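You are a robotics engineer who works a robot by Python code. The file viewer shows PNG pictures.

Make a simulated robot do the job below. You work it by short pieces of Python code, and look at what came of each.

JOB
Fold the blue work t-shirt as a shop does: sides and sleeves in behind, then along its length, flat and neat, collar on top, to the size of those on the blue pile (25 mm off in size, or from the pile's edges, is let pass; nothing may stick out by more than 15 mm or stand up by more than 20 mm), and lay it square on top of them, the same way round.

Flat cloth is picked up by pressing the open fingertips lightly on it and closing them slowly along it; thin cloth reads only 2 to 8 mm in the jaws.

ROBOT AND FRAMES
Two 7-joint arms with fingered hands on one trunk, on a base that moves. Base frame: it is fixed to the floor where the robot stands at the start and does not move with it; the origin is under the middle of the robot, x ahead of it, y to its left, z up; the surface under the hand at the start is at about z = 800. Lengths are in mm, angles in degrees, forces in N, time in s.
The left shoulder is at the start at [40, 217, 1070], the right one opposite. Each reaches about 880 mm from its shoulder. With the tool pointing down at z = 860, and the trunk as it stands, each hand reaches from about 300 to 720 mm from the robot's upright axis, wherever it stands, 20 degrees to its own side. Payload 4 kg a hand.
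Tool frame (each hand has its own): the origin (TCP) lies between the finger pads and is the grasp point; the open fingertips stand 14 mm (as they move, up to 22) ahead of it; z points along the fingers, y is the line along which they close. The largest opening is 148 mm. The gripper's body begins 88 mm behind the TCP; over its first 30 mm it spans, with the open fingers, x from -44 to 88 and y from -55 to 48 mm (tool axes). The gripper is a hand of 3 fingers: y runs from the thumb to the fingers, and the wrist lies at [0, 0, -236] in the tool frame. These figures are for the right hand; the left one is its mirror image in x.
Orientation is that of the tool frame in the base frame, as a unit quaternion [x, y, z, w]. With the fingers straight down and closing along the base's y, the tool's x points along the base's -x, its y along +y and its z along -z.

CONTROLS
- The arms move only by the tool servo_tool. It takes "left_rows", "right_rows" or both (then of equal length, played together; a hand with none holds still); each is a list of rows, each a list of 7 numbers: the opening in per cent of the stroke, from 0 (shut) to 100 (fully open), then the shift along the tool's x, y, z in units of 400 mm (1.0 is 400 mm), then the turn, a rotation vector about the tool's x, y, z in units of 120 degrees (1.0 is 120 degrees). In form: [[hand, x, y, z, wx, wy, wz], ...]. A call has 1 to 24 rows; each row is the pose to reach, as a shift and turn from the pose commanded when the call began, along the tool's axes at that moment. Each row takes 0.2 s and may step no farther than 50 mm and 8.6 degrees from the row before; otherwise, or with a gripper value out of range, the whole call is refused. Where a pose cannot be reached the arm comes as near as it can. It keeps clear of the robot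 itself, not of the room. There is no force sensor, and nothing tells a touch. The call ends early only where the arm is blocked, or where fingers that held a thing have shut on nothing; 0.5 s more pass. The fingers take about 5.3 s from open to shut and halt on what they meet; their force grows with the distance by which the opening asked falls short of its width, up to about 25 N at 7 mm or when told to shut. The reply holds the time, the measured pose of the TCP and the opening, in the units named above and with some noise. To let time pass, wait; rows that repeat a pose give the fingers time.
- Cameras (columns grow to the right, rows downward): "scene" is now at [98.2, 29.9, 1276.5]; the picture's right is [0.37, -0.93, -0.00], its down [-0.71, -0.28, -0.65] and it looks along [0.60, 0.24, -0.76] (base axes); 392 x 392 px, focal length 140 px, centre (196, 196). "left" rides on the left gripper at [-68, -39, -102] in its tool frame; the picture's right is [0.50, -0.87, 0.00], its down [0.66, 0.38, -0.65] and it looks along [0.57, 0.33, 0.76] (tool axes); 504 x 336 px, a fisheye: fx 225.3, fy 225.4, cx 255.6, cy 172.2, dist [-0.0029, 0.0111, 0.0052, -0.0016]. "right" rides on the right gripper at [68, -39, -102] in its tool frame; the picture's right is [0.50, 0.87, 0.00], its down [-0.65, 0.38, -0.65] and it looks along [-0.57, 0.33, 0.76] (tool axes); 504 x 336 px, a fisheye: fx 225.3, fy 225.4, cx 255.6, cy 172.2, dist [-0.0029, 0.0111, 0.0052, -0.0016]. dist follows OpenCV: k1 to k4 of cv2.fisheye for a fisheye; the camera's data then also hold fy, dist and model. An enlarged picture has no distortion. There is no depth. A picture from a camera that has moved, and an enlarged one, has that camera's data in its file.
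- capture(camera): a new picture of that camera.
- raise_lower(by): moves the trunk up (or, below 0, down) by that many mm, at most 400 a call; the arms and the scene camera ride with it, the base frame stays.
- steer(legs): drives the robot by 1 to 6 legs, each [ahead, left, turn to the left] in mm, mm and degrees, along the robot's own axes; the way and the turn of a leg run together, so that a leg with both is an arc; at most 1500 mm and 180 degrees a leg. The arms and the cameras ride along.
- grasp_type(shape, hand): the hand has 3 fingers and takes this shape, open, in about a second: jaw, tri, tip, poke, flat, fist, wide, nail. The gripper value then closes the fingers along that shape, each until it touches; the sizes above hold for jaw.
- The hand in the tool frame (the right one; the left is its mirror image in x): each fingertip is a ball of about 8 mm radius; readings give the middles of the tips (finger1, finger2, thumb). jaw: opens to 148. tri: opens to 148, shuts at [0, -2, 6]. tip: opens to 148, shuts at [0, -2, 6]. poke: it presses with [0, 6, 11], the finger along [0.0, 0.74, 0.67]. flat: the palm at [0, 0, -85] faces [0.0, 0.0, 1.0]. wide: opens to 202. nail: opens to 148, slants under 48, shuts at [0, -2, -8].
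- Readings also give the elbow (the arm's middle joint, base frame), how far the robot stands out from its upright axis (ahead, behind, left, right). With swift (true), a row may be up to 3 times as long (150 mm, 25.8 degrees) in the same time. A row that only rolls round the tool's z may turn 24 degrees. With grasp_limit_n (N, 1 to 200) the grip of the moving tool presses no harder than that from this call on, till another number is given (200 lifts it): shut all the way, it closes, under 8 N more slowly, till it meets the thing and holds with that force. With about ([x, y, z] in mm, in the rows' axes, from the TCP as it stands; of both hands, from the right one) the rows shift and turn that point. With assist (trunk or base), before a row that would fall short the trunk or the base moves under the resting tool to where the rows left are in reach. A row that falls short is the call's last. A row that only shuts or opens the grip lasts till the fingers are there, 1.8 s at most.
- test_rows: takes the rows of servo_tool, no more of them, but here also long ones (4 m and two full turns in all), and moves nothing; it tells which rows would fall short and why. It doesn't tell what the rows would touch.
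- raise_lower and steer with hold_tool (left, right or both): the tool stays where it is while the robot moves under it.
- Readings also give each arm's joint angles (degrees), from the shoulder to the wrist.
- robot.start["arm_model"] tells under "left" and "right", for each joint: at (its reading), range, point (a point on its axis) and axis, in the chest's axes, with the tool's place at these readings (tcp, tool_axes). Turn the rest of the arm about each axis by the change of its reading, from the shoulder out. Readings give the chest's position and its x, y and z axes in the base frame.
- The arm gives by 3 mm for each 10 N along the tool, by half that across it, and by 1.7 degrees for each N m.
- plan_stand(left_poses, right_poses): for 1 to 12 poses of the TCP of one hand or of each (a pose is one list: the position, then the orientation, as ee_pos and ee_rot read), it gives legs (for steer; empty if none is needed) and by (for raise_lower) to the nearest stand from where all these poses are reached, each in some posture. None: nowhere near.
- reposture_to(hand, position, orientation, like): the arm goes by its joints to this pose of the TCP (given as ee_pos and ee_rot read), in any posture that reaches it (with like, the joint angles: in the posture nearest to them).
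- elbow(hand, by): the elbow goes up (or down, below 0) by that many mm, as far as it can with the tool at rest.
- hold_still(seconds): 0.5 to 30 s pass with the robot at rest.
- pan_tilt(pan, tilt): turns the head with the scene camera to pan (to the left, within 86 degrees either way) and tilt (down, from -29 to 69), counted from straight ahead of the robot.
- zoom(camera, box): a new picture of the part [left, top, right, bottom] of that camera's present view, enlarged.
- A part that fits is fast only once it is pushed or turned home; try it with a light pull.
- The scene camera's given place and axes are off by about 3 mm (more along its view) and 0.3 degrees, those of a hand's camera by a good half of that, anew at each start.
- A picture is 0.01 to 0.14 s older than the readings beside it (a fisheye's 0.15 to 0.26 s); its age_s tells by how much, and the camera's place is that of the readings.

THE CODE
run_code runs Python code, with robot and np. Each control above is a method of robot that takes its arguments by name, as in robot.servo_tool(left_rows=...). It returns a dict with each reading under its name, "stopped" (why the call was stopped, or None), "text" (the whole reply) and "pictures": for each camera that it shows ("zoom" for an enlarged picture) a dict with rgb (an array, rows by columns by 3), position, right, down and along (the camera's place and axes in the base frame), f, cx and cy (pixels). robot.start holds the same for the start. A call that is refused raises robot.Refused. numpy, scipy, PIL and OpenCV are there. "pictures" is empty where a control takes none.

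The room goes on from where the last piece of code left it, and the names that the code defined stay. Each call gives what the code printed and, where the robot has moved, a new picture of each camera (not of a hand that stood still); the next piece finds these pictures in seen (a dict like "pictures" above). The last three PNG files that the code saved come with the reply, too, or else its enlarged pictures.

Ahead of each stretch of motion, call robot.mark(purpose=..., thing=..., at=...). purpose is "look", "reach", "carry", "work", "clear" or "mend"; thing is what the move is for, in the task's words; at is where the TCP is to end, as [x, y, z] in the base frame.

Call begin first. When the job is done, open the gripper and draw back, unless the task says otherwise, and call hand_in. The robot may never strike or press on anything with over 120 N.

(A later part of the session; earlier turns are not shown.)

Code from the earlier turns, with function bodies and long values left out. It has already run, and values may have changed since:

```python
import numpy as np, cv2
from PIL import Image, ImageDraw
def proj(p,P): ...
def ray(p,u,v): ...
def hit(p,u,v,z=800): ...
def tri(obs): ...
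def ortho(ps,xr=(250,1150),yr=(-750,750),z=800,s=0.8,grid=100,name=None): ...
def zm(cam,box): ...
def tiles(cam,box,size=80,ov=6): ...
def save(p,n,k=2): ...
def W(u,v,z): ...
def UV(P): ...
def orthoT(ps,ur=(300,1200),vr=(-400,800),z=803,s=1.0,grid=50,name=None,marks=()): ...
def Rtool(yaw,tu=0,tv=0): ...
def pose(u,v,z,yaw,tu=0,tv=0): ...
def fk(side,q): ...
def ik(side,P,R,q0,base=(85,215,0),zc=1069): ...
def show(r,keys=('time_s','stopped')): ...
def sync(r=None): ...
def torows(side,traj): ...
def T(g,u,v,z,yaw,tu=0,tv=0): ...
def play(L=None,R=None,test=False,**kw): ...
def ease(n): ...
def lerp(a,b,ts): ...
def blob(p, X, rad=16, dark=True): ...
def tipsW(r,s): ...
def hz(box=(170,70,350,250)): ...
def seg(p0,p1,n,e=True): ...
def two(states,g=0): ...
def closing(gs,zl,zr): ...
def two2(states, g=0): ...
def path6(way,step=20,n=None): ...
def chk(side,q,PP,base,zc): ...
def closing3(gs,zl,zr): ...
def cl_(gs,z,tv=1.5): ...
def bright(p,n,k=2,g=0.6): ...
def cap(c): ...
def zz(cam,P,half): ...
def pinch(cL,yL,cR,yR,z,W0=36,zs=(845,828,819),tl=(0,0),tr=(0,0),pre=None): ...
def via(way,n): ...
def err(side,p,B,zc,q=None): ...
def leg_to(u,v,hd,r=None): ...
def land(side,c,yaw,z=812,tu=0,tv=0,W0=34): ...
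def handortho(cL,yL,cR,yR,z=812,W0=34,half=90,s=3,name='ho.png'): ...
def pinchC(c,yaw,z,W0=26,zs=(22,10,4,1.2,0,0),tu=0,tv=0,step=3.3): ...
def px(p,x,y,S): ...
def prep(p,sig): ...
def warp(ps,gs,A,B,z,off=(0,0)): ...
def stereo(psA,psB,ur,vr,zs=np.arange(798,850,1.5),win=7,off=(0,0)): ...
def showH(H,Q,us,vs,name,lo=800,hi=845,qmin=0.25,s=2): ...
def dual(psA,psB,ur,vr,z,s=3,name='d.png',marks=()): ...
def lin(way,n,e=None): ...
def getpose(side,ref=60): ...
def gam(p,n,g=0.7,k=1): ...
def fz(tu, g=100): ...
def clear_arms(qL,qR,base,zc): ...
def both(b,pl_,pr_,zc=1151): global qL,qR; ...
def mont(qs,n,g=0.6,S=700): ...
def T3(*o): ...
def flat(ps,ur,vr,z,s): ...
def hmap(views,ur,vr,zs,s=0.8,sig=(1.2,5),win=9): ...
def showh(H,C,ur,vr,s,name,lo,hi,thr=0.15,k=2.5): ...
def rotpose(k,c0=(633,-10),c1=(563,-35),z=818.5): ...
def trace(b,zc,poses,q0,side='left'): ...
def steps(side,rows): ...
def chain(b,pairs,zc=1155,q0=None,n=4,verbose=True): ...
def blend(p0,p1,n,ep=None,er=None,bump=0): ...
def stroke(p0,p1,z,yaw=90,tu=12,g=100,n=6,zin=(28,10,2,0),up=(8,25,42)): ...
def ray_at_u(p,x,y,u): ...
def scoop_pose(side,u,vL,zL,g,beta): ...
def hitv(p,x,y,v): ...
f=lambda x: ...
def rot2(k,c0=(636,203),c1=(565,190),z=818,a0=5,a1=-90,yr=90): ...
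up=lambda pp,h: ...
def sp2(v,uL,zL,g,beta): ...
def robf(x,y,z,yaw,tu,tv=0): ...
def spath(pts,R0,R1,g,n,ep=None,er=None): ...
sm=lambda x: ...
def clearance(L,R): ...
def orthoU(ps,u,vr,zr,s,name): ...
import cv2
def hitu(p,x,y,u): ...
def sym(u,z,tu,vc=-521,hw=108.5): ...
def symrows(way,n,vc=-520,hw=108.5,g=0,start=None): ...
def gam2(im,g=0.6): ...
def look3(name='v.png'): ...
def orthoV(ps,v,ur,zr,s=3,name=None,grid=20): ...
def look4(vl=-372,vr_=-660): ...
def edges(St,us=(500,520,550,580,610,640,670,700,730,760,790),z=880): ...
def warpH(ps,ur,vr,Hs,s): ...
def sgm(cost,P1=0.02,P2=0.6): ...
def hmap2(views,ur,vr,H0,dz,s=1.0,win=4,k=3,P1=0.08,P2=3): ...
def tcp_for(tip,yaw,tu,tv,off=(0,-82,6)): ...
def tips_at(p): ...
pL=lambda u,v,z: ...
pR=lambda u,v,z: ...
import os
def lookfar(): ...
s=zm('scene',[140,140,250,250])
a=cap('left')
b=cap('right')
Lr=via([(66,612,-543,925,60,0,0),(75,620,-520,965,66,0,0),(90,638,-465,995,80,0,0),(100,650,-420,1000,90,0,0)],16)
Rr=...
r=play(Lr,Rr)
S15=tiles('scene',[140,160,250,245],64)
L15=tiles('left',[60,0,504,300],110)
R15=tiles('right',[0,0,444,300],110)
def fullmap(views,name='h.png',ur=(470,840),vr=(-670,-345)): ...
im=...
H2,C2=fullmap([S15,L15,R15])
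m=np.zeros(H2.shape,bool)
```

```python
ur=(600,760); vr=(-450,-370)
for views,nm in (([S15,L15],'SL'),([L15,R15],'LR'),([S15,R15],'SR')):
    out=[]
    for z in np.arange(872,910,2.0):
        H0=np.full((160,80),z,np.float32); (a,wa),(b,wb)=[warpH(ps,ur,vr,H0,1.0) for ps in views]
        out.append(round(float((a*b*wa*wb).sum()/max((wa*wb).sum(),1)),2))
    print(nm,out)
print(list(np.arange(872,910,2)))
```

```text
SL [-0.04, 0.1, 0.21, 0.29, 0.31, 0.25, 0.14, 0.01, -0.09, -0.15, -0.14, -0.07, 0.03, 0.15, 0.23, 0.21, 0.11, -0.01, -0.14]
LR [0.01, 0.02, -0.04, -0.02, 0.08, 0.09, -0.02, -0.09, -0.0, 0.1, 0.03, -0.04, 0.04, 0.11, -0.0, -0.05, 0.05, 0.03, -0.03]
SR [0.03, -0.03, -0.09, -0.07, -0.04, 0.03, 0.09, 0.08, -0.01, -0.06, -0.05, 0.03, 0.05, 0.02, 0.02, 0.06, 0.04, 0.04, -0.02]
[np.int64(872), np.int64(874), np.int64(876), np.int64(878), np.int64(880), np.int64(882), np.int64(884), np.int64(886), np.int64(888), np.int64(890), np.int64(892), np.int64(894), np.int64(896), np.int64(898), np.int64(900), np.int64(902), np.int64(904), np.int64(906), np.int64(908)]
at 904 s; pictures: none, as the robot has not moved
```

```python
robot.mark(purpose='work',thing='blue work t-shirt: slide the left side in over the pile',at=[float(x) for x in W(681,-369,887)])
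Lr=via([(100,650,-420,1000,90,0,0),(100,668,-378,965,70,0,0),(100,681,-356,920,60,0,0),(100,681,-355,903,60,0,0)],11)+lin([(100,681,-355,903,60,0,0),(100,681,-355,892,60,0,0),(100,681,-355,887,60,0,0)],6)
print(steps('left',Lr))
r=play(Lr,None); print(np.round(tipsW(r,'left'),1))
s=zm('scene',[140,140,250,250]); Image.fromarray(cv2.resize(gam2(s['rgb'],0.62),None,fx=2.4,fy=2.4,interpolation=cv2.INTER_CUBIC)).save('v3.png')
a=cap('left')
Image.fromarray(gam2(cv2.resize(a['rgb'],None,fx=2.2,fy=2.2,interpolation=cv2.INTER_CUBIC),0.6)).save('hands.png')
```

```text
[14.8  4.4]
t 907.6 stopped None base [  74.4 -519.5] -4.7 chest z 1137.8
left uvz [ 681.6 -354.5  888. ] w 147.7 tips [[-70.6, 41.3, 5.5], [71.0, 41.1, 5.9], [-0.2, -81.5, 5.1]] q [102.3, 21.9, -118.1, 69.0, -95.2, 86.1, -13.4]
right uvz [ 650.3 -610.8 1000.1] w 147.7 tips [[71.0, 41.1, 5.8], [-70.8, 41.2, 6.1], [-0.5, -82.1, 5.5]] q [113.8, 14.3, -115.4, 72.0, -91.4, 96.1, 20.7]
TEXT ["left joints allow a turn about the tool's z of: [150.0, -190.0]"]
[[ 680.9 -272.8  881.9]
 [ 610.7 -395.8  882.2]
 [ 752.5 -394.9  883.4]]
at 908 s; pictures: scene, left, v3.png, hands.png
```

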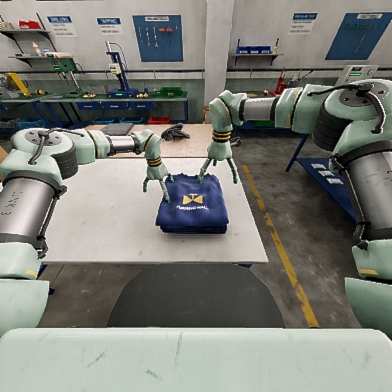

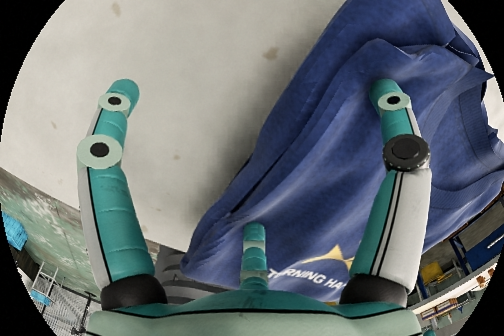

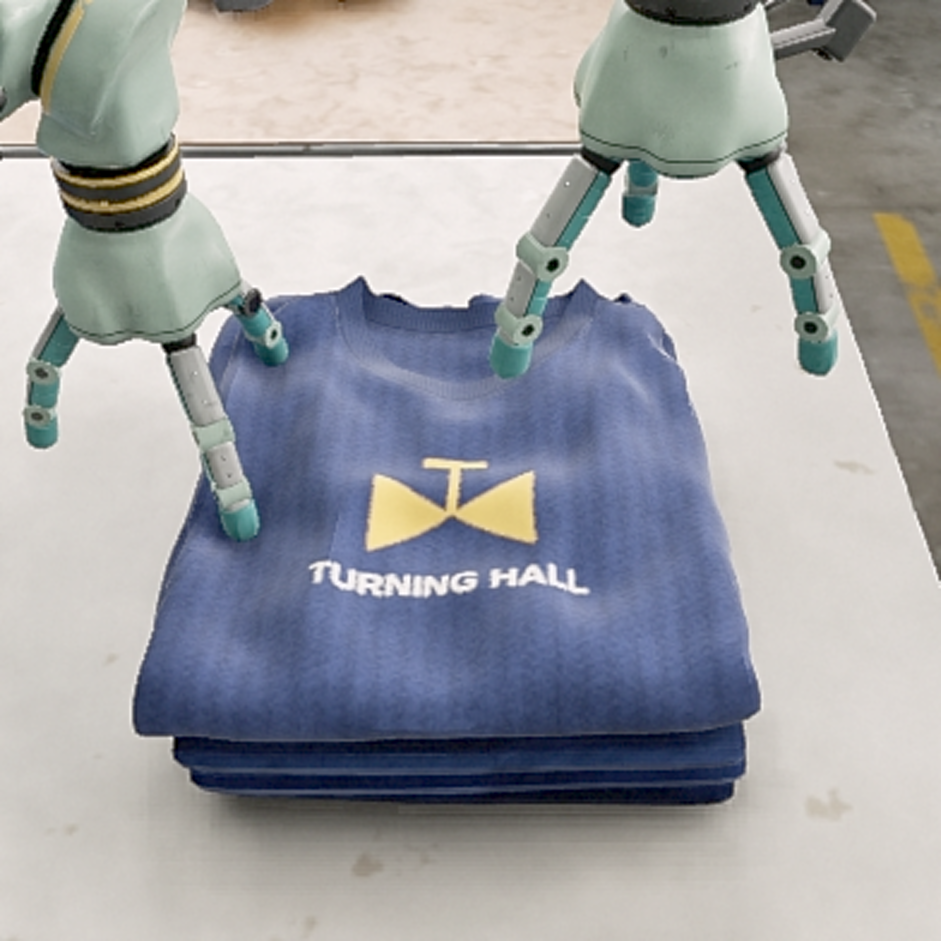

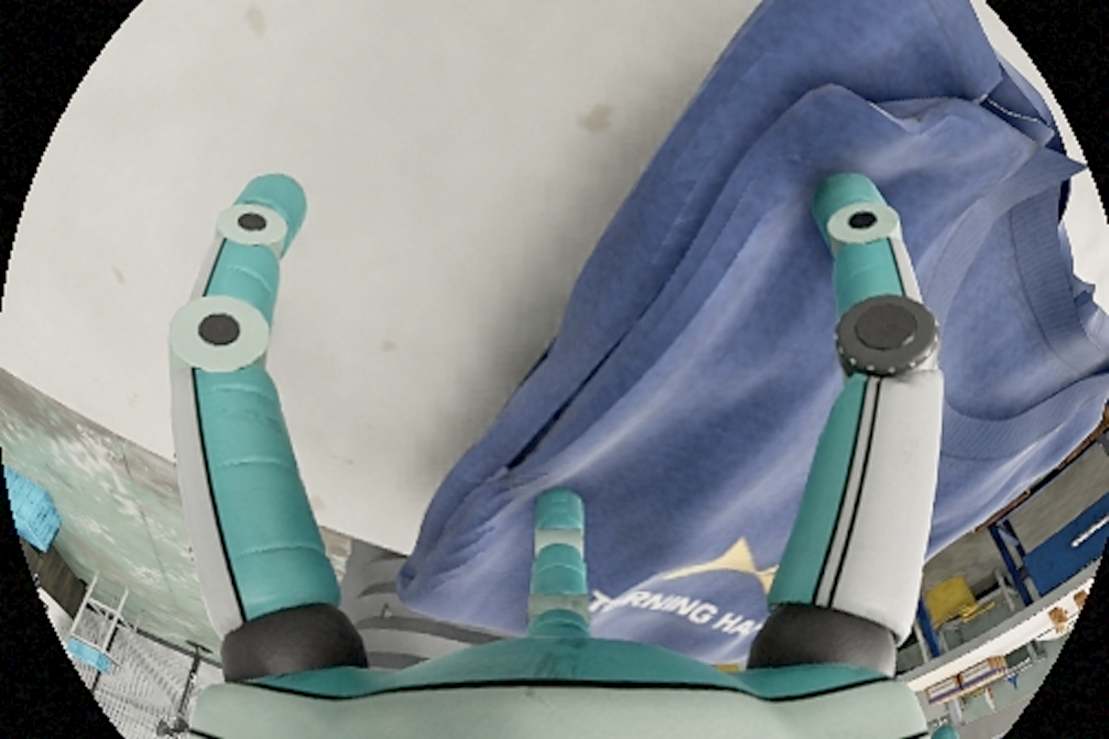

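```python
Lr=lin([(100,681,-355,887,60,0,0),(100,681,-355,881,60,0,0)],4)
r=play(Lr,None); print(np.round(tipsW(r,'left'),1))
L16=tiles('left',[150,0,504,310],100); print(UV(np.array(L16[0]['position'])))
orthoT(L16,(470,840),(-520,-330),861,2.4,10,'v3.png'); Image.fromarray(gam2(np.array(Image.open('v3.png')),0.6)).save('v3.png')
```

```text
t 909.7 stopped None base [  74.4 -519.5] -4.7 chest z 1137.8
left uvz [ 681.8 -354.2  885.4] w 147.7 tips [[-70.6, 41.3, 5.5], [71.8, 41.1, 6.0], [-0.2, -81.5, 5.1]] q [101.9, 22.0, -117.9, 68.8, -95.1, 85.7, -13.5]
right uvz [ 649.9 -610.9 1000.4] w 147.7 tips [[71.0, 41.1, 5.8], [-70.8, 41.2, 6.1], [-0.5, -82.1, 5.5]] q [113.7, 14.2, -115.4, 71.9, -91.4, 96.1, 20.7]
TEXT ["left joints allow a turn about the tool's z of: [150.0, -190.0]"]
[[ 681.  -272.5  878.8]
 [ 610.5 -396.2  879.9]
 [ 752.7 -394.6  880.9]]
[ 749.2 -313.4  987.5]
at 910 s; pictures: scene, v3.png
```

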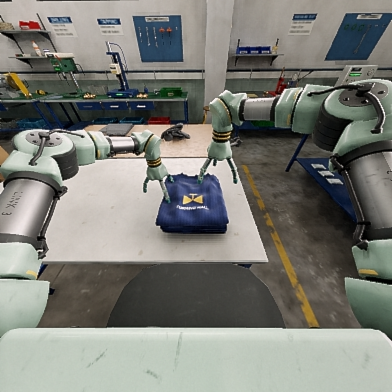

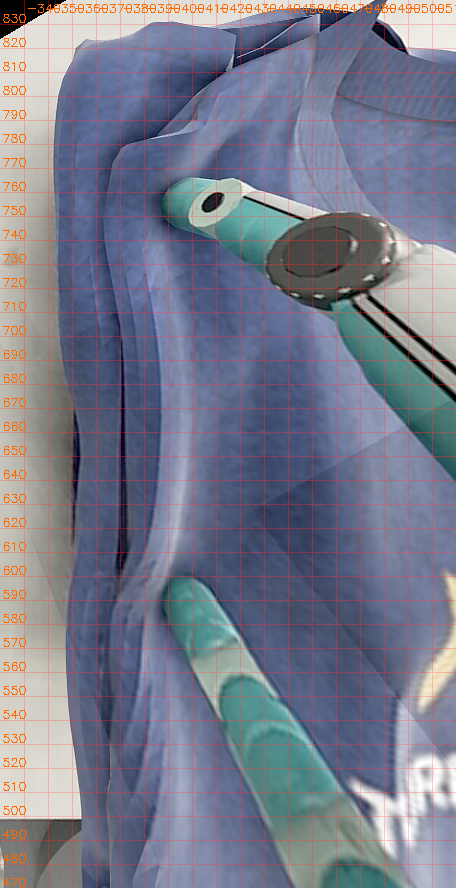

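```python
Lr=lin([(100,681,-355,881,60,0,0),(100,681,-357,884,60,0,0),(100,681,-362,884,60,0,0),(100,681,-368,884,60,0,0)],9)
r=play(Lr,None); print(np.round(tipsW(r,'left'),1))
L17=tiles('left',[150,0,504,310],100); print(UV(np.array(L17[0]['position'])))
orthoT(L17,(470,840),(-520,-330),861,2.4,10,'v3.png'); Image.fromarray(gam2(np.array(Image.open('v3.png')),0.6)).save('v3.png')
S17=tiles('scene',[140,160,250,245],64)
orthoT(S17,(430,880),(-720,-310),880,2.0,25,'v2.png'); Image.fromarray(gam2(np.array(Image.open('v2.png')),0.65)).save('v2.png')
```

```text
t 912.0 stopped None base [  74.4 -519.5] -4.7 chest z 1137.7
left uvz [ 681.4 -366.2  885.8] w 146.6 tips [[-70.6, 41.3, 5.5], [71.7, 41.6, 6.7], [-0.2, -81.5, 5.1]] q [101.9, 20.6, -117.7, 68.5, -95.1, 86.0, -12.4]
right uvz [ 650.3 -610.6 1000.1] w 147.7 tips [[71.0, 41.1, 5.8], [-70.8, 41.2, 6.1], [-0.5, -82.1, 5.5]] q [113.8, 14.3, -115.4, 72.0, -91.4, 96.1, 20.7]
TEXT ["left joints allow a turn about the tool's z of: [150.0, -190.0]"]
[[ 680.6 -284.5  879.7]
 [ 609.7 -407.8  879.4]
 [ 752.2 -406.5  881. ]]
[ 749.1 -326.   987.8]
at 913 s; pictures: scene, left, v3.png, v2.png
```

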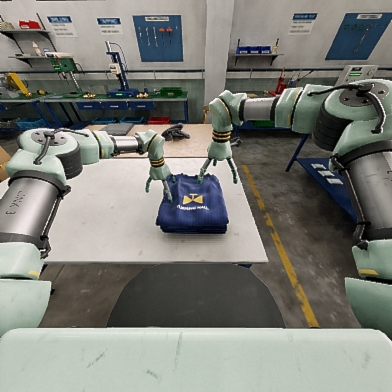

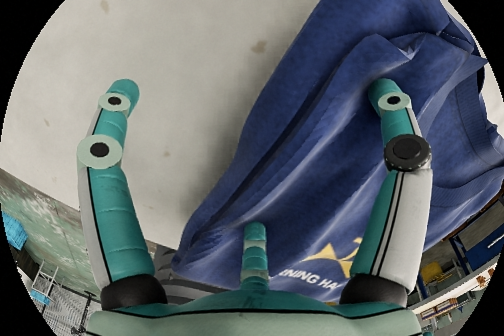

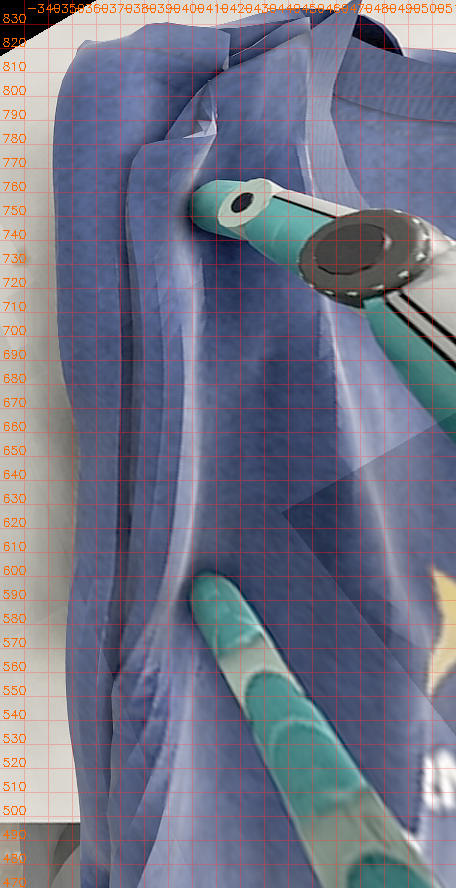

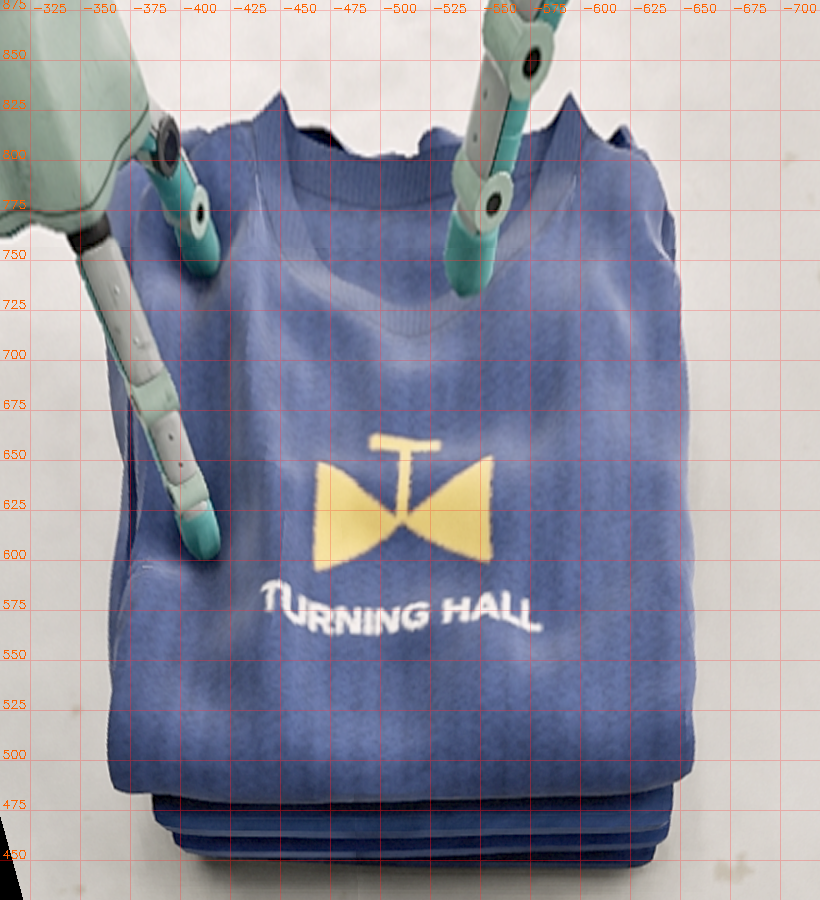

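```python
robot.mark(purpose='work',thing='blue work t-shirt: smooth the top out to the left edge',at=[float(x) for x in W(681,-343,885)])
Lr=lin([(100,681,-368,884,60,0,0),(100,681,-355,884,60,0,0),(100,681,-342,884,60,0,0)],12)+lin([(100,681,-342,884,60,0,0),(100,681,-343,890,60,0,0),(100,681,-343,910,60,0,0)],4)
r=play(Lr,None); print(np.round(tipsW(r,'left'),1))
robot.mark(purpose='clear',thing='blue work t-shirt',at=[float(x) for x in W(650,-420,1000)])
Lr=via([(100,681,-343,910,60,0,0),(100,672,-360,965,70,0,0),(100,650,-420,1000,90,0,0)],10)
r=play(Lr,None)
def prep(*pss):
    for ps in pss:
        for p in ps:
            im=p['rgb'].astype(np.float32); blue=((im[...,2]>1.25*im[...,1])).astype(np.uint8)
            p['blue']=cv2.erode(blue,np.ones((11,11),np.uint8),borderValue=1).astype(np.float32); p['hp']=cv2.GaussianBlur(np.log(im.mean(2)+5),(0,0),1.0)
def looktop():
    S=tiles('scene',[140,160,250,245],64); L=tiles('left',[60,0,504,300],110); R=tiles('right',[0,0,444,300],110); prep(S,L,R)
    orthoT(L,(470,860),(-690,-340),880,2.1,25,'a.png'); orthoT(R,(470,860),(-690,-340),880,2.1,25,'b.png')
    im=np.concatenate([np.array(Image.open('a.png')),np.array(Image.open('b.png'))],1); os.remove('a.png'); os.remove('b.png')
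    Image.fromarray(gam2(im,0.7)).save('ab.png')
    orthoT(S,(430,880),(-720,-310),880,2.0,25,'v2.png'); Image.fromarray(gam2(np.array(Image.open('v2.png')),0.65)).save('v2.png')
    ur=(470,840); vr=(-670,-345); H0=np.full((370,325),884.,np.float32)
    H1,C1=hmap2([S,L,R],ur,vr,H0,np.arange(-18,15,1.5),win=7,P1=0.08,P2=6)
    w=np.clip(C1,0.02,1); Hs=cv2.GaussianBlur(cv2.medianBlur(H1,5)*w,(0,0),10)/cv2.GaussianBlur(w,(0,0),10)
    H2,C2=hmap2([S,L,R],ur,vr,Hs,np.arange(-10,10.1,1.0),win=6,P1=0.05,P2=6)
    showh(H2,C2,ur,vr,1.0,'h.png',865,910,thr=0.1,k=2.6)
    return S,L,R,H2,C2
S18,L18,R18,H2,C2=looktop()
```

```text
t 916.6 stopped None base [  74.4 -519.4] -4.7 chest z 1137.7
left uvz [ 681.1 -342.7  910. ] w 147.7 tips [[-70.6, 41.3, 5.5], [71.7, 41.6, 6.7], [-0.2, -81.5, 5.1]] q [104.8, 23.0, -118.4, 69.4, -94.8, 88.6, -15.8]
right uvz [ 650.3 -611.3  999.7] w 147.7 tips [[71.0, 41.1, 5.8], [-70.8, 41.2, 6.1], [-0.5, -82.1, 5.5]] q [113.8, 14.4, -115.4, 72.2, -91.4, 96.0, 20.8]
TEXT ["left joints allow a turn about the tool's z of: [150.0, -190.0]"]
[[ 680.6 -261.   904.4]
 [ 609.2 -384.   903.5]
 [ 751.7 -383.4  904.8]]
t 919.3 stopped None base [  74.4 -519.5] -4.7 chest z 1137.7
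left uvz [ 650.5 -419.8 1000.1] w 147.7 tips [[-70.6, 41.3, 5.5], [71.7, 41.6, 6.7], [-0.2, -81.5, 5.1]] q [113.6, 17.1, -114.7, 73.7, -92.9, 96.7, 20.1]
right uvz [ 650.2 -611.4  999.5] w 147.7 tips [[71.0, 41.1, 5.8], [-70.8, 41.2, 6.1], [-0.5, -82.1, 5.5]] q [113.8, 14.4, -115.4, 72.2, -91.4, 96.0, 20.8]
TEXT ["left joints allow a turn about the tool's z of: [190.0, -150.0]"]
at 919 s; pictures: scene, left, ab.png, v2.png, h.png
```

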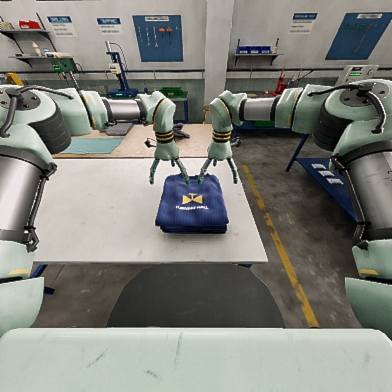

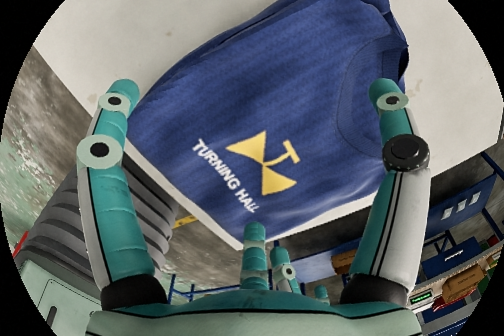

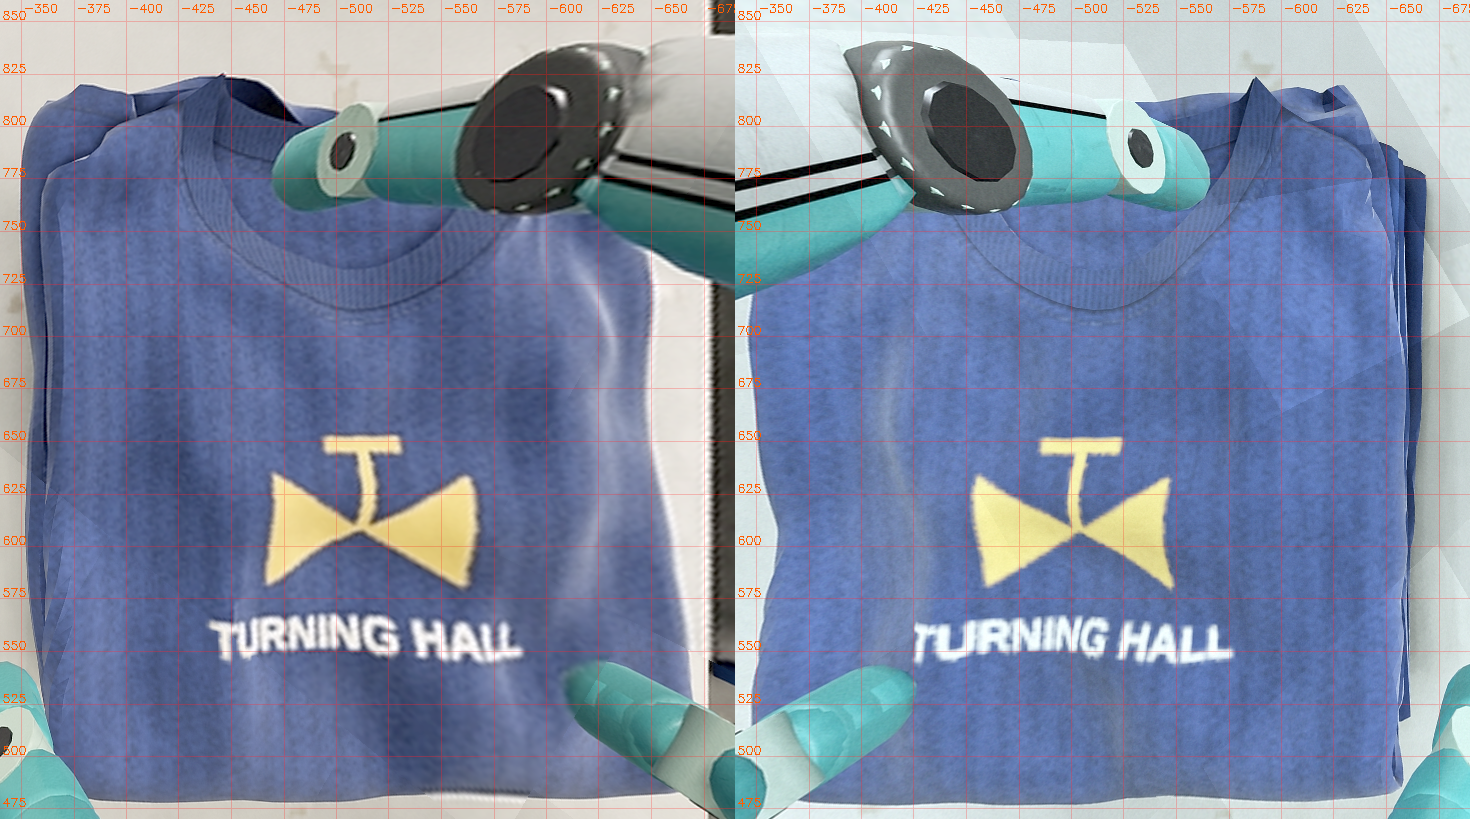

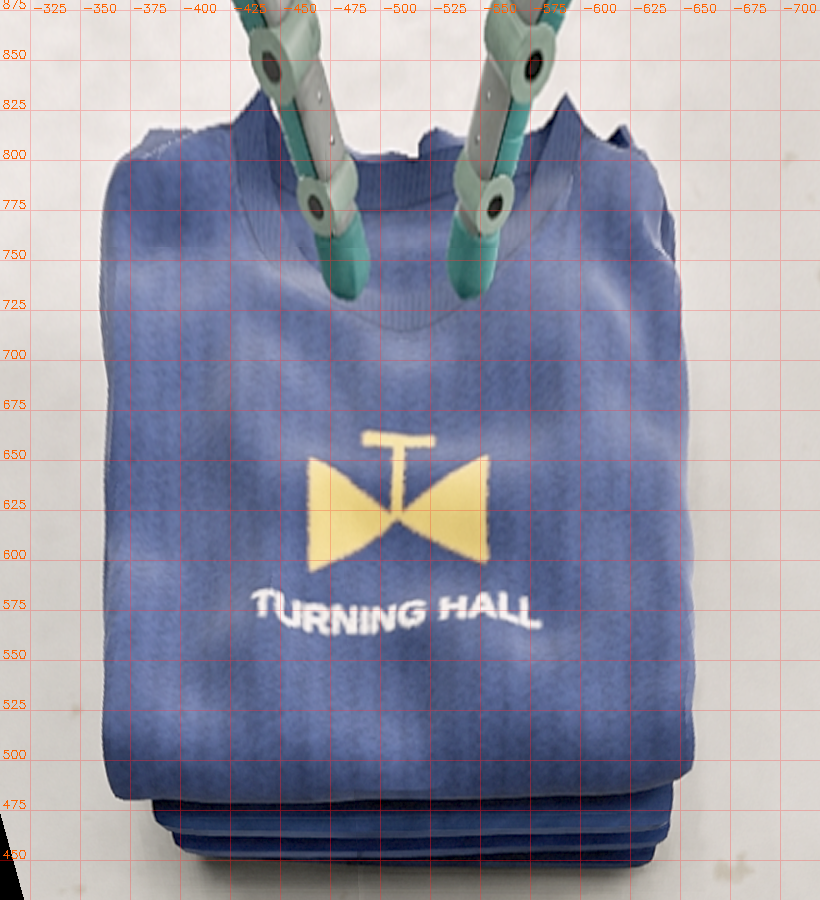

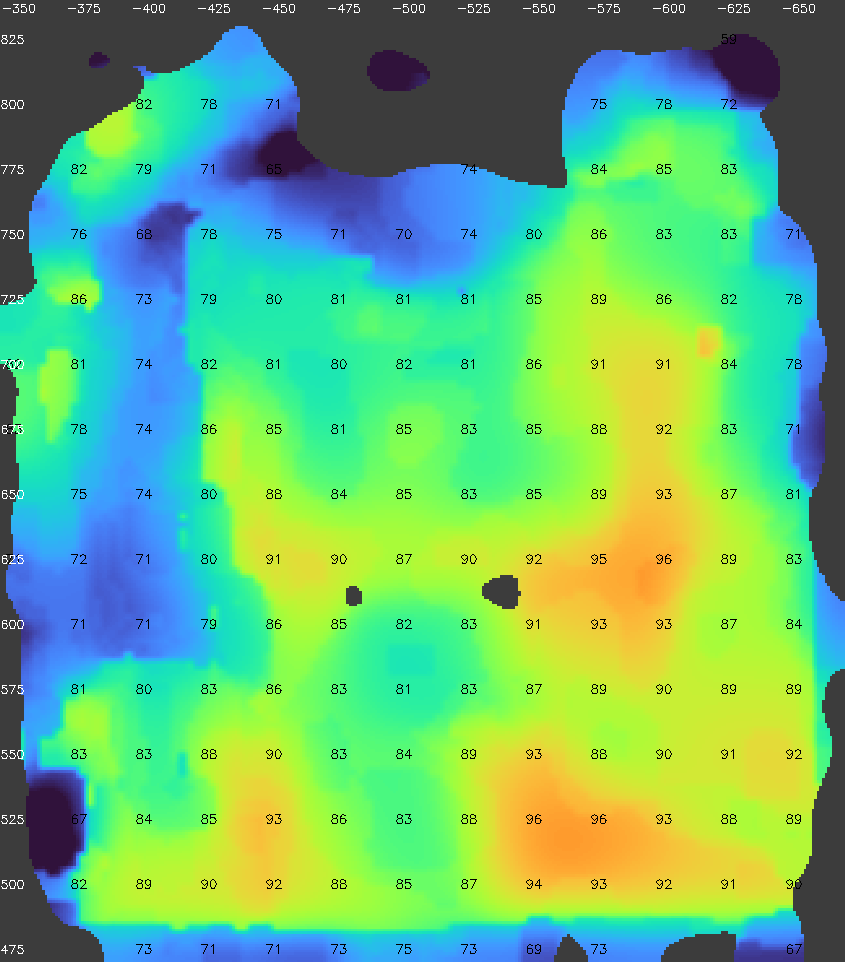

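```python
chain((74.4,-519.5,0),[((650,-420,1000,90,0,0),(650,-612,1000,90,0,0)),((683,-294,854,60,0,-10),(670,-520,960,110,0,0)),((683,-338,869,60,0,-10),(683,-458,886,120,0,0))],zc=1137)
robot.mark(purpose='work',thing='blue work t-shirt: push the left side in and square the pile',at=[float(x) for x in W(683,-331,854)])
Lr=via([(100,650,-420,1000,90,0,0),(100,668,-335,968,73,0,-4),(100,681,-293,905,62,0,-9),(100,683,-292,860,60,0,-10),(100,683,-300,854,60,0,-10)],13)+lin([(100,683,-300,854,60,0,-10),(100,683,-331,854,60,0,-10)],11)
Rr=[T(100,650,-612,1000,90,0,0)]*6+via([(100,650,-612,1000,90,0,0),(100,668,-550,985,106,0,0),(100,683,-490,945,120,0,0)],18)
print(steps('left',Lr),steps('right',Rr))
for g,P,Rm in Lr[4:14]: print(np.round([UV(P+Rm.apply(o)) for o in ((71,41,6),(0,-82,6))]).tolist())
t=robot.test_rows(left_rows=torows('left',Lr),right_rows=torows('right',Rr)); print(t['text'].split('\n')[0])
```

```text
(74.4, -519.5, 0) [ 650 -420 1000] [ 113.   16. -115.   73.  -93.   97.   20.] 0.0 [ 113.   15. -116.   73.  -91.   96.   21.] 0.0 clear 192
(74.4, -519.5, 0) [ 683 -294  854] [  96.   32. -114.   67.  -91.   80.  -23.] 0.0 [ 106.    1. -115.   56.  -91.   96.    1.] 0.0 clear 256
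(74.4, -519.5, 0) [ 683 -338  869] [  97.   28. -113.   69.  -91.   81.  -18.] 0.0 [  96.  -12. -117.   36.  -92.   94.  -14.] 0.0 clear 136
[23.2  4. ] [9.4 2.1]
[[608.0, -402.0, 971.0], [745.0, -365.0, 969.0]]
[[608.0, -383.0, 961.0], [747.0, -355.0, 959.0]]
[[609.0, -364.0, 947.0], [750.0, -345.0, 945.0]]
[[610.0, -347.0, 929.0], [752.0, -336.0, 927.0]]
[[611.0, -338.0, 910.0], [753.0, -332.0, 909.0]]
[[612.0, -335.0, 892.0], [754.0, -333.0, 891.0]]
[[612.0, -334.0, 874.0], [754.0, -333.0, 874.0]]
[[612.0, -333.0, 862.0], [754.0, -333.0, 862.0]]
[[612.0, -341.0, 855.0], [754.0, -341.0, 855.0]]
[[612.0, -344.0, 855.0], [754.0, -344.0, 855.0]]
every row is in reach
at 919 s; pictures: scene
```

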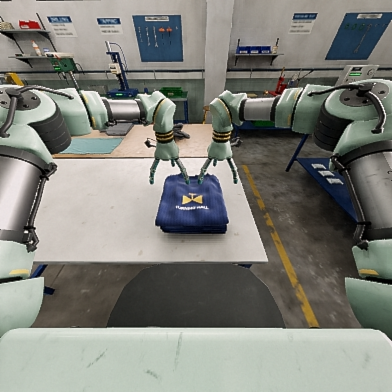

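```python
r=play(Lr,Rr); print(np.round(tipsW(r,'left'),1),np.round(tipsW(r,'right'),1))
def lookL(v=-375):
    Lx=tiles('left',[150,0,504,310],100); print(UV(np.array(Lx[0]['position'])))
    Image.fromarray(orthoV(Lx,v,(470,860),(800,930),3.6)).save('v1.png')
    S=tiles('scene',[140,160,250,245],64)
    orthoT(S,(430,880),(-720,-310),880,2.0,25,'v2.png'); Image.fromarray(gam2(np.array(Image.open('v2.png')),0.65)).save('v2.png')
    a=cap('left'); b=cap('right')
    Image.fromarray(gam2(np.concatenate([cv2.resize(a['rgb'],None,fx=1.7,fy=1.7),cv2.resize(b['rgb'],None,fx=1.7,fy=1.7)],1),0.62)).save('hands.png')
    return S,Lx
S19,L19=lookL()
```

```text
t 925.4 stopped None base [  74.4 -519.5] -4.7 chest z 1137.7
left uvz [ 683.9 -329.3  853.3] w 147.2 tips [[-70.6, 41.3, 5.5], [70.5, 40.6, 5.5], [-0.2, -81.5, 5.1]] q [95.8, 29.1, -112.6, 67.8, -91.5, 80.4, -19.8]
right uvz [ 683.2 -489.3  945.1] w 147.7 tips [[71.0, 41.1, 5.8], [-70.8, 41.2, 6.1], [-0.5, -82.1, 5.5]] q [103.5, -7.2, -115.9, 43.3, -90.5, 98.0, -14.8]
TEXT ["left joints allow a turn about the tool's z of: [150.0, -190.0]", "right joints allow a turn about the tool's z of: [190.0, -150.0]"]
[[ 683.4 -249.7  833.4]
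 [ 613.5 -370.3  855.3]
 [ 754.5 -370.1  855.2]] [[ 683.1 -571.3  939.3]
 [ 612.1 -448.6  939. ]
 [ 754.  -447.8  939.6]]
[ 752.  -272.4  947. ]
at 930 s; pictures: scene, right, left, v1.png, v2.png, hands.png
```

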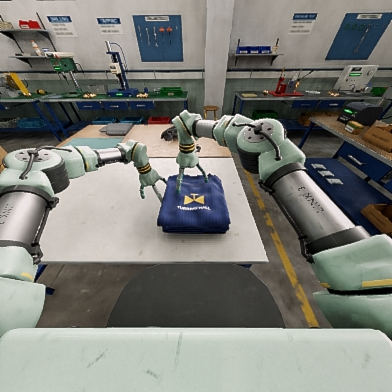

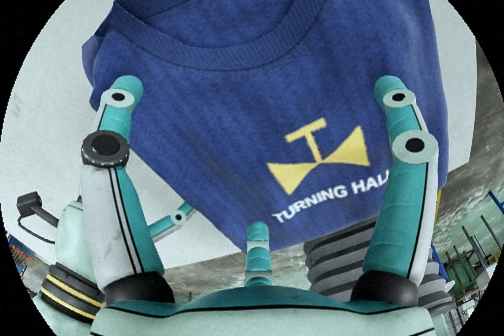

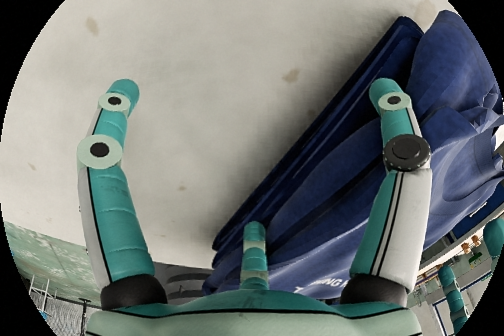

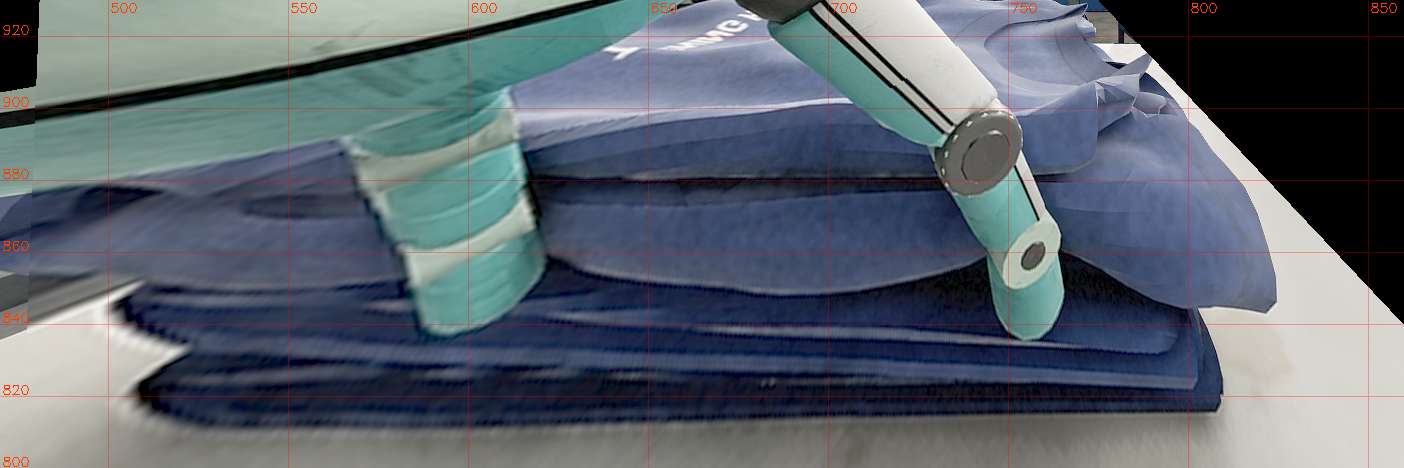

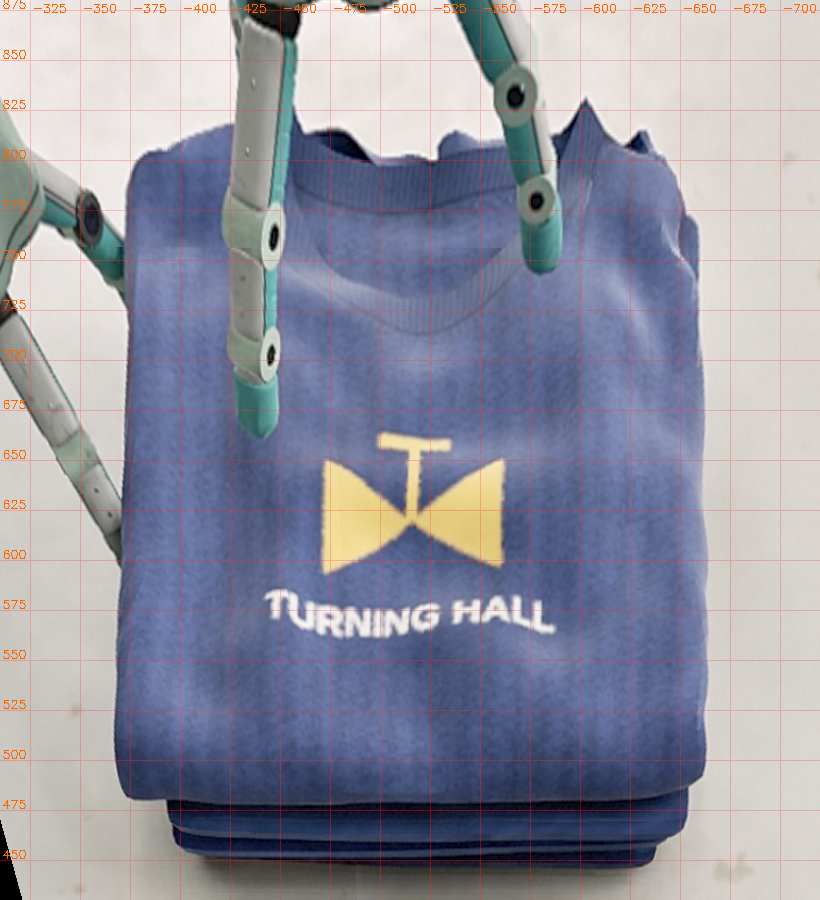

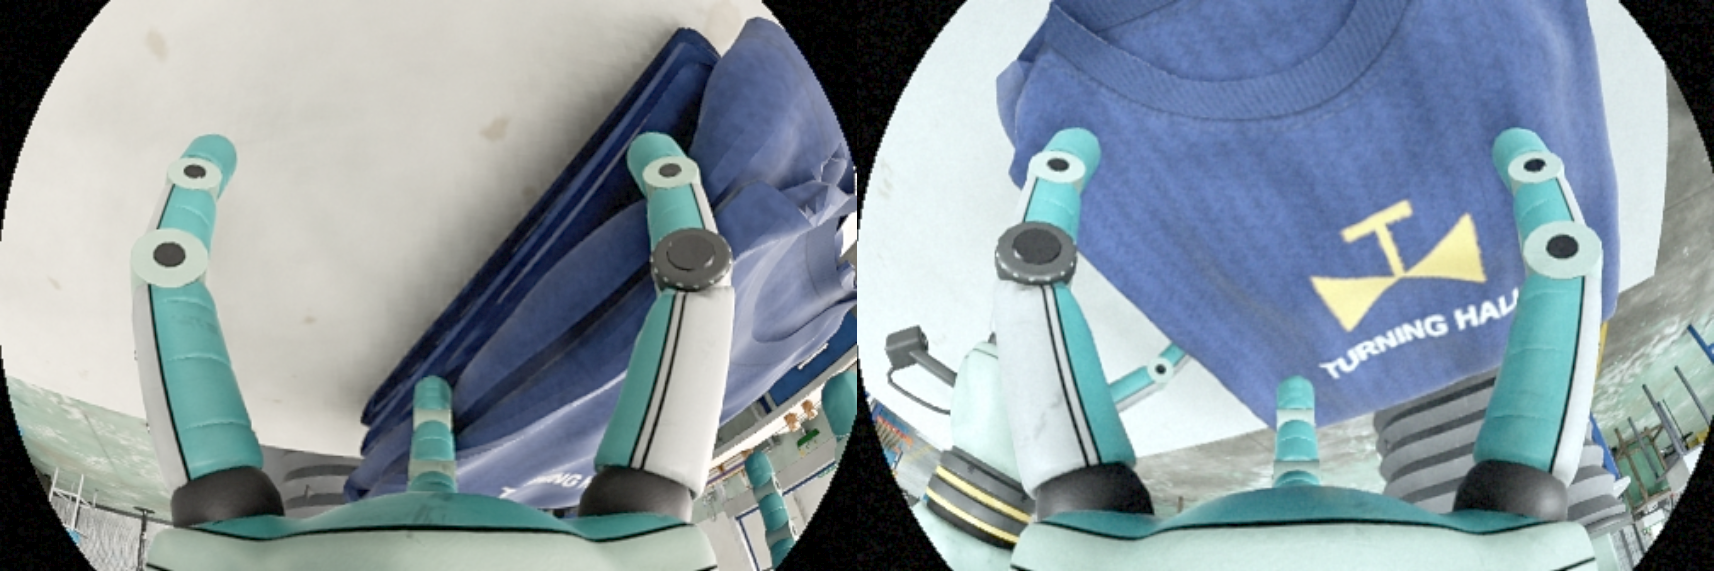

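```python
Lr=lin([(100,683,-331,854,60,0,-10),(100,683,-328,858,60,0,-10),(100,683,-328,869.5,60,0,-10),(100,683,-335,870,60,0,-10),(100,683,-342,870,60,0,-10)],11); Lr=Lr+[Lr[-1]]*13
Rr=via([(100,683,-490,945,120,0,0),(100,683,-468,938,120,0,0),(100,683,-459,925,120,0,0)],11)+lin([(100,683,-459,925,120,0,0),(100,683,-459,900,120,0,0),(100,683,-460,888,120,0,0)],7)+lin([(100,683,-460,888,120,0,0),(100,683,-464,885,120,0,0),(100,683,-470,885,120,0,0)],6)
print(steps('left',Lr),steps('right',Rr))
r=play(Lr,Rr); print(np.round(tipsW(r,'left'),1),np.round(tipsW(r,'right'),1))
S20,L20=lookL(-382)
```

```text
[5. 0.] [8.6 0. ]
t 938.9 stopped None base [  74.4 -519.5] -4.7 chest z 1136.1
left uvz [ 683.7 -342.1  870.3] w 147.7 tips [[-70.6, 41.3, 5.5], [70.9, 41.0, 5.9], [-0.2, -81.5, 5.1]] q [98.4, 27.7, -114.1, 68.3, -89.6, 80.8, -18.7]
right uvz [ 683.1 -468.9  886.3] w 147.9 tips [[71.0, 41.1, 5.8], [-70.7, 42.8, 6.6], [-0.5, -82.1, 5.5]] q [96.9, -11.0, -116.7, 37.9, -91.5, 94.1, -13.6]
TEXT ["left joints allow a turn about the tool's z of: [150.0, -190.0]", "right joints allow a turn about the tool's z of: [180.0, -150.0]"]
[[ 683.1 -262.6  850.4]
 [ 612.8 -383.5  872. ]
 [ 754.5 -382.9  872.2]] [[ 682.8 -550.9  880.4]
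 [ 610.8 -428.9  879.9]
 [ 754.1 -427.6  880.7]]
[ 751.8 -285.5  964. ]
at 940 s; pictures: scene, right, left, v1.png, v2.png, hands.png
```

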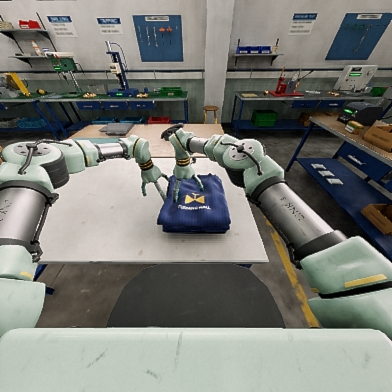

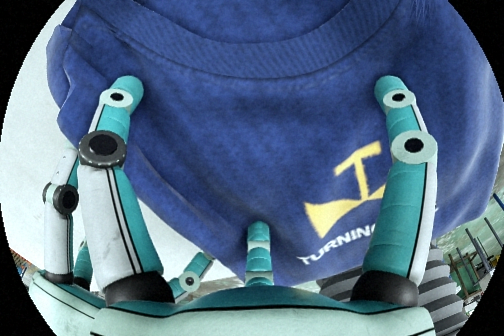

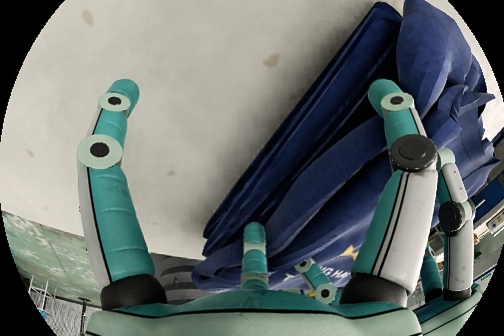

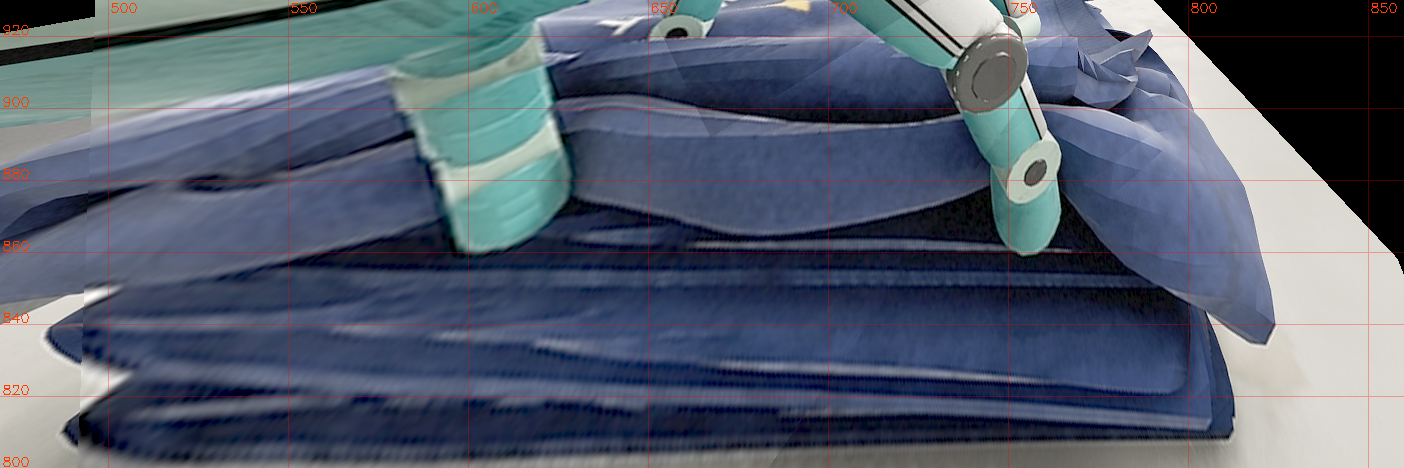

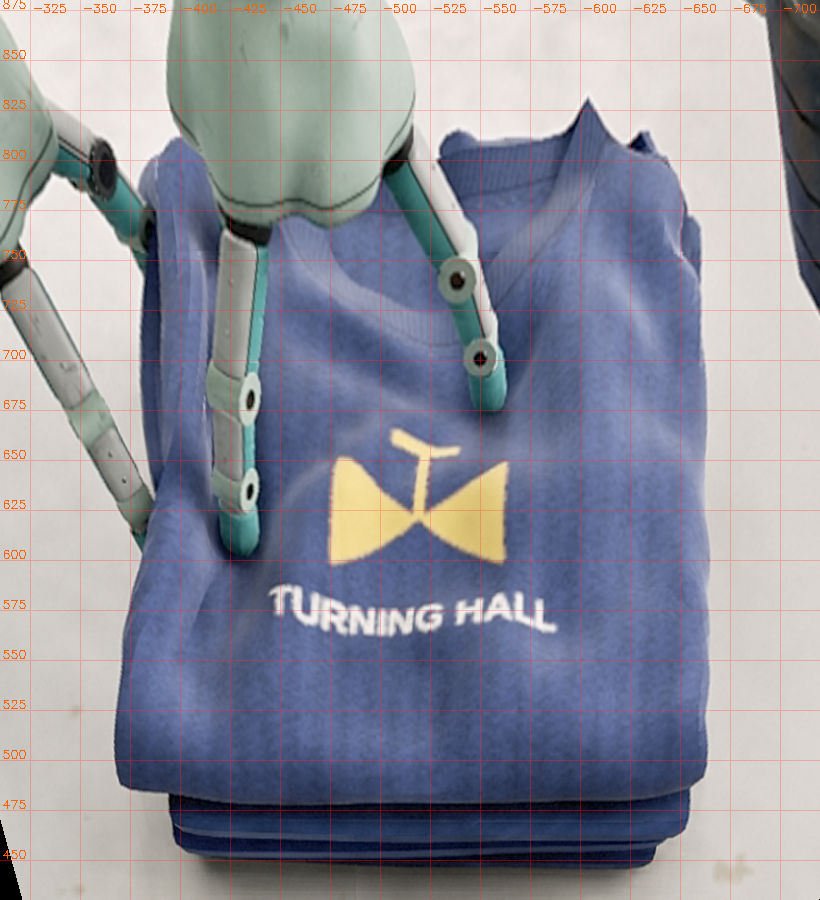

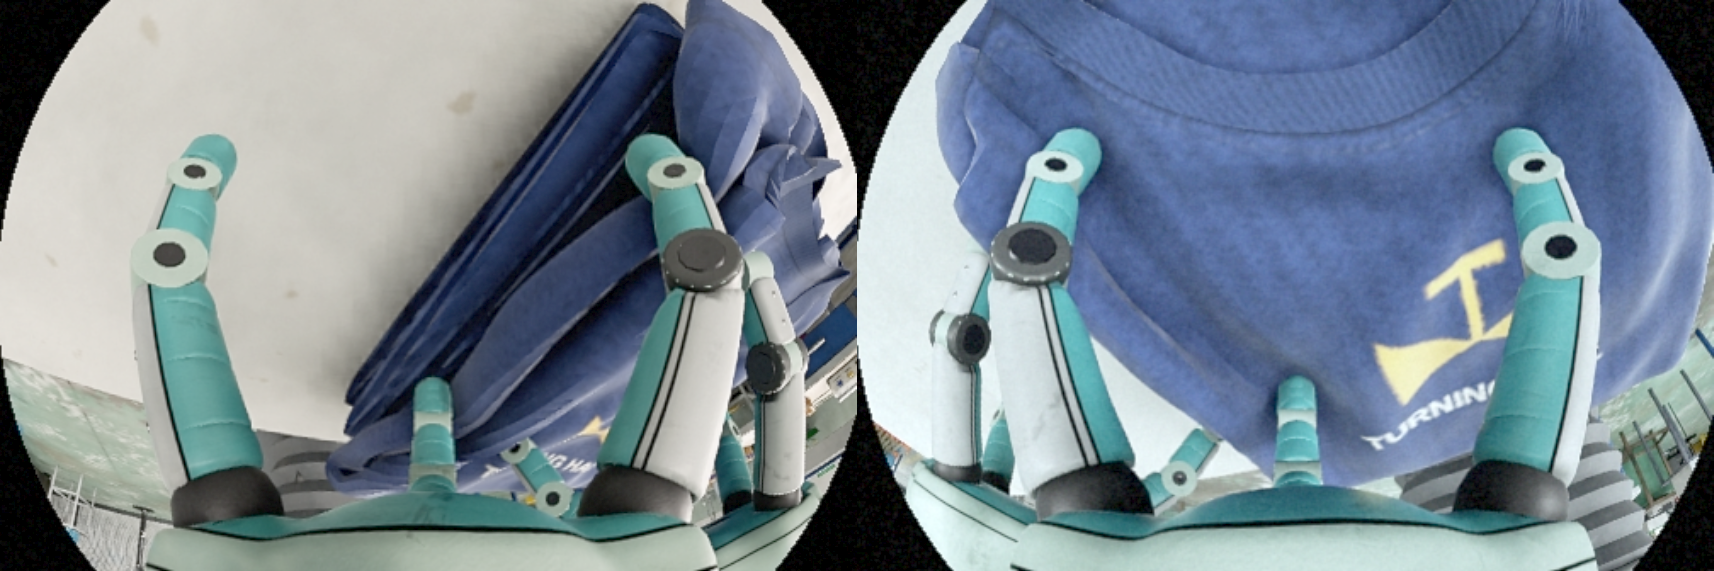

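```python
robot.mark(purpose='clear',thing='blue work t-shirt',at=[float(x) for x in W(650,-420,1000)])
Lr=lin([(100,683,-342,870,60,0,-10),(100,683,-328,869,60,0,-10),(100,683,-312,864,60,0,-10),(100,683,-295,868,60,0,-10)],9)+via([(100,683,-295,868,60,0,-10),(100,680,-293,925,64,0,-8),(100,668,-335,978,76,0,-4),(100,650,-420,1000,90,0,0)],15)
Rr=[T(100,683,-470,885,120,0,0)]*7+lin([(100,683,-470,885,120,0,0),(100,683,-469,893,120,0,0),(100,683,-470,915,120,0,0)],4)+via([(100,683,-470,915,120,0,0),(100,675,-520,970,110,0,0),(100,650,-612,1000,90,0,0)],13)
print(steps('left',Lr),steps('right',Rr))
r=play(Lr,Rr)
S21,L21,R21,H2,C2=looktop()
```

```text
[19.9  3.7] [16.   3.1]
t 946.0 stopped None base [  74.4 -519.5] -4.7 chest z 1136.1
left uvz [ 650.3 -421.2 1000.3] w 147.7 tips [[-70.6, 41.3, 5.5], [70.9, 41.0, 5.9], [-0.2, -81.5, 5.1]] q [113.9, 16.9, -115.0, 73.4, -92.3, 96.7, 20.1]
right uvz [ 649.9 -611.   999.4] w 146.4 tips [[71.0, 41.1, 5.8], [-70.7, 41.5, 6.1], [0.0, -82.0, 4.7]] q [113.8, 14.3, -115.2, 72.0, -91.5, 96.4, 20.7]
TEXT ["left joints allow a turn about the tool's z of: [190.0, -150.0]", "right joints allow a turn about the tool's z of: [150.0, -190.0]"]
at 946 s; pictures: scene, right, left, ab.png, v2.png, h.png
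```

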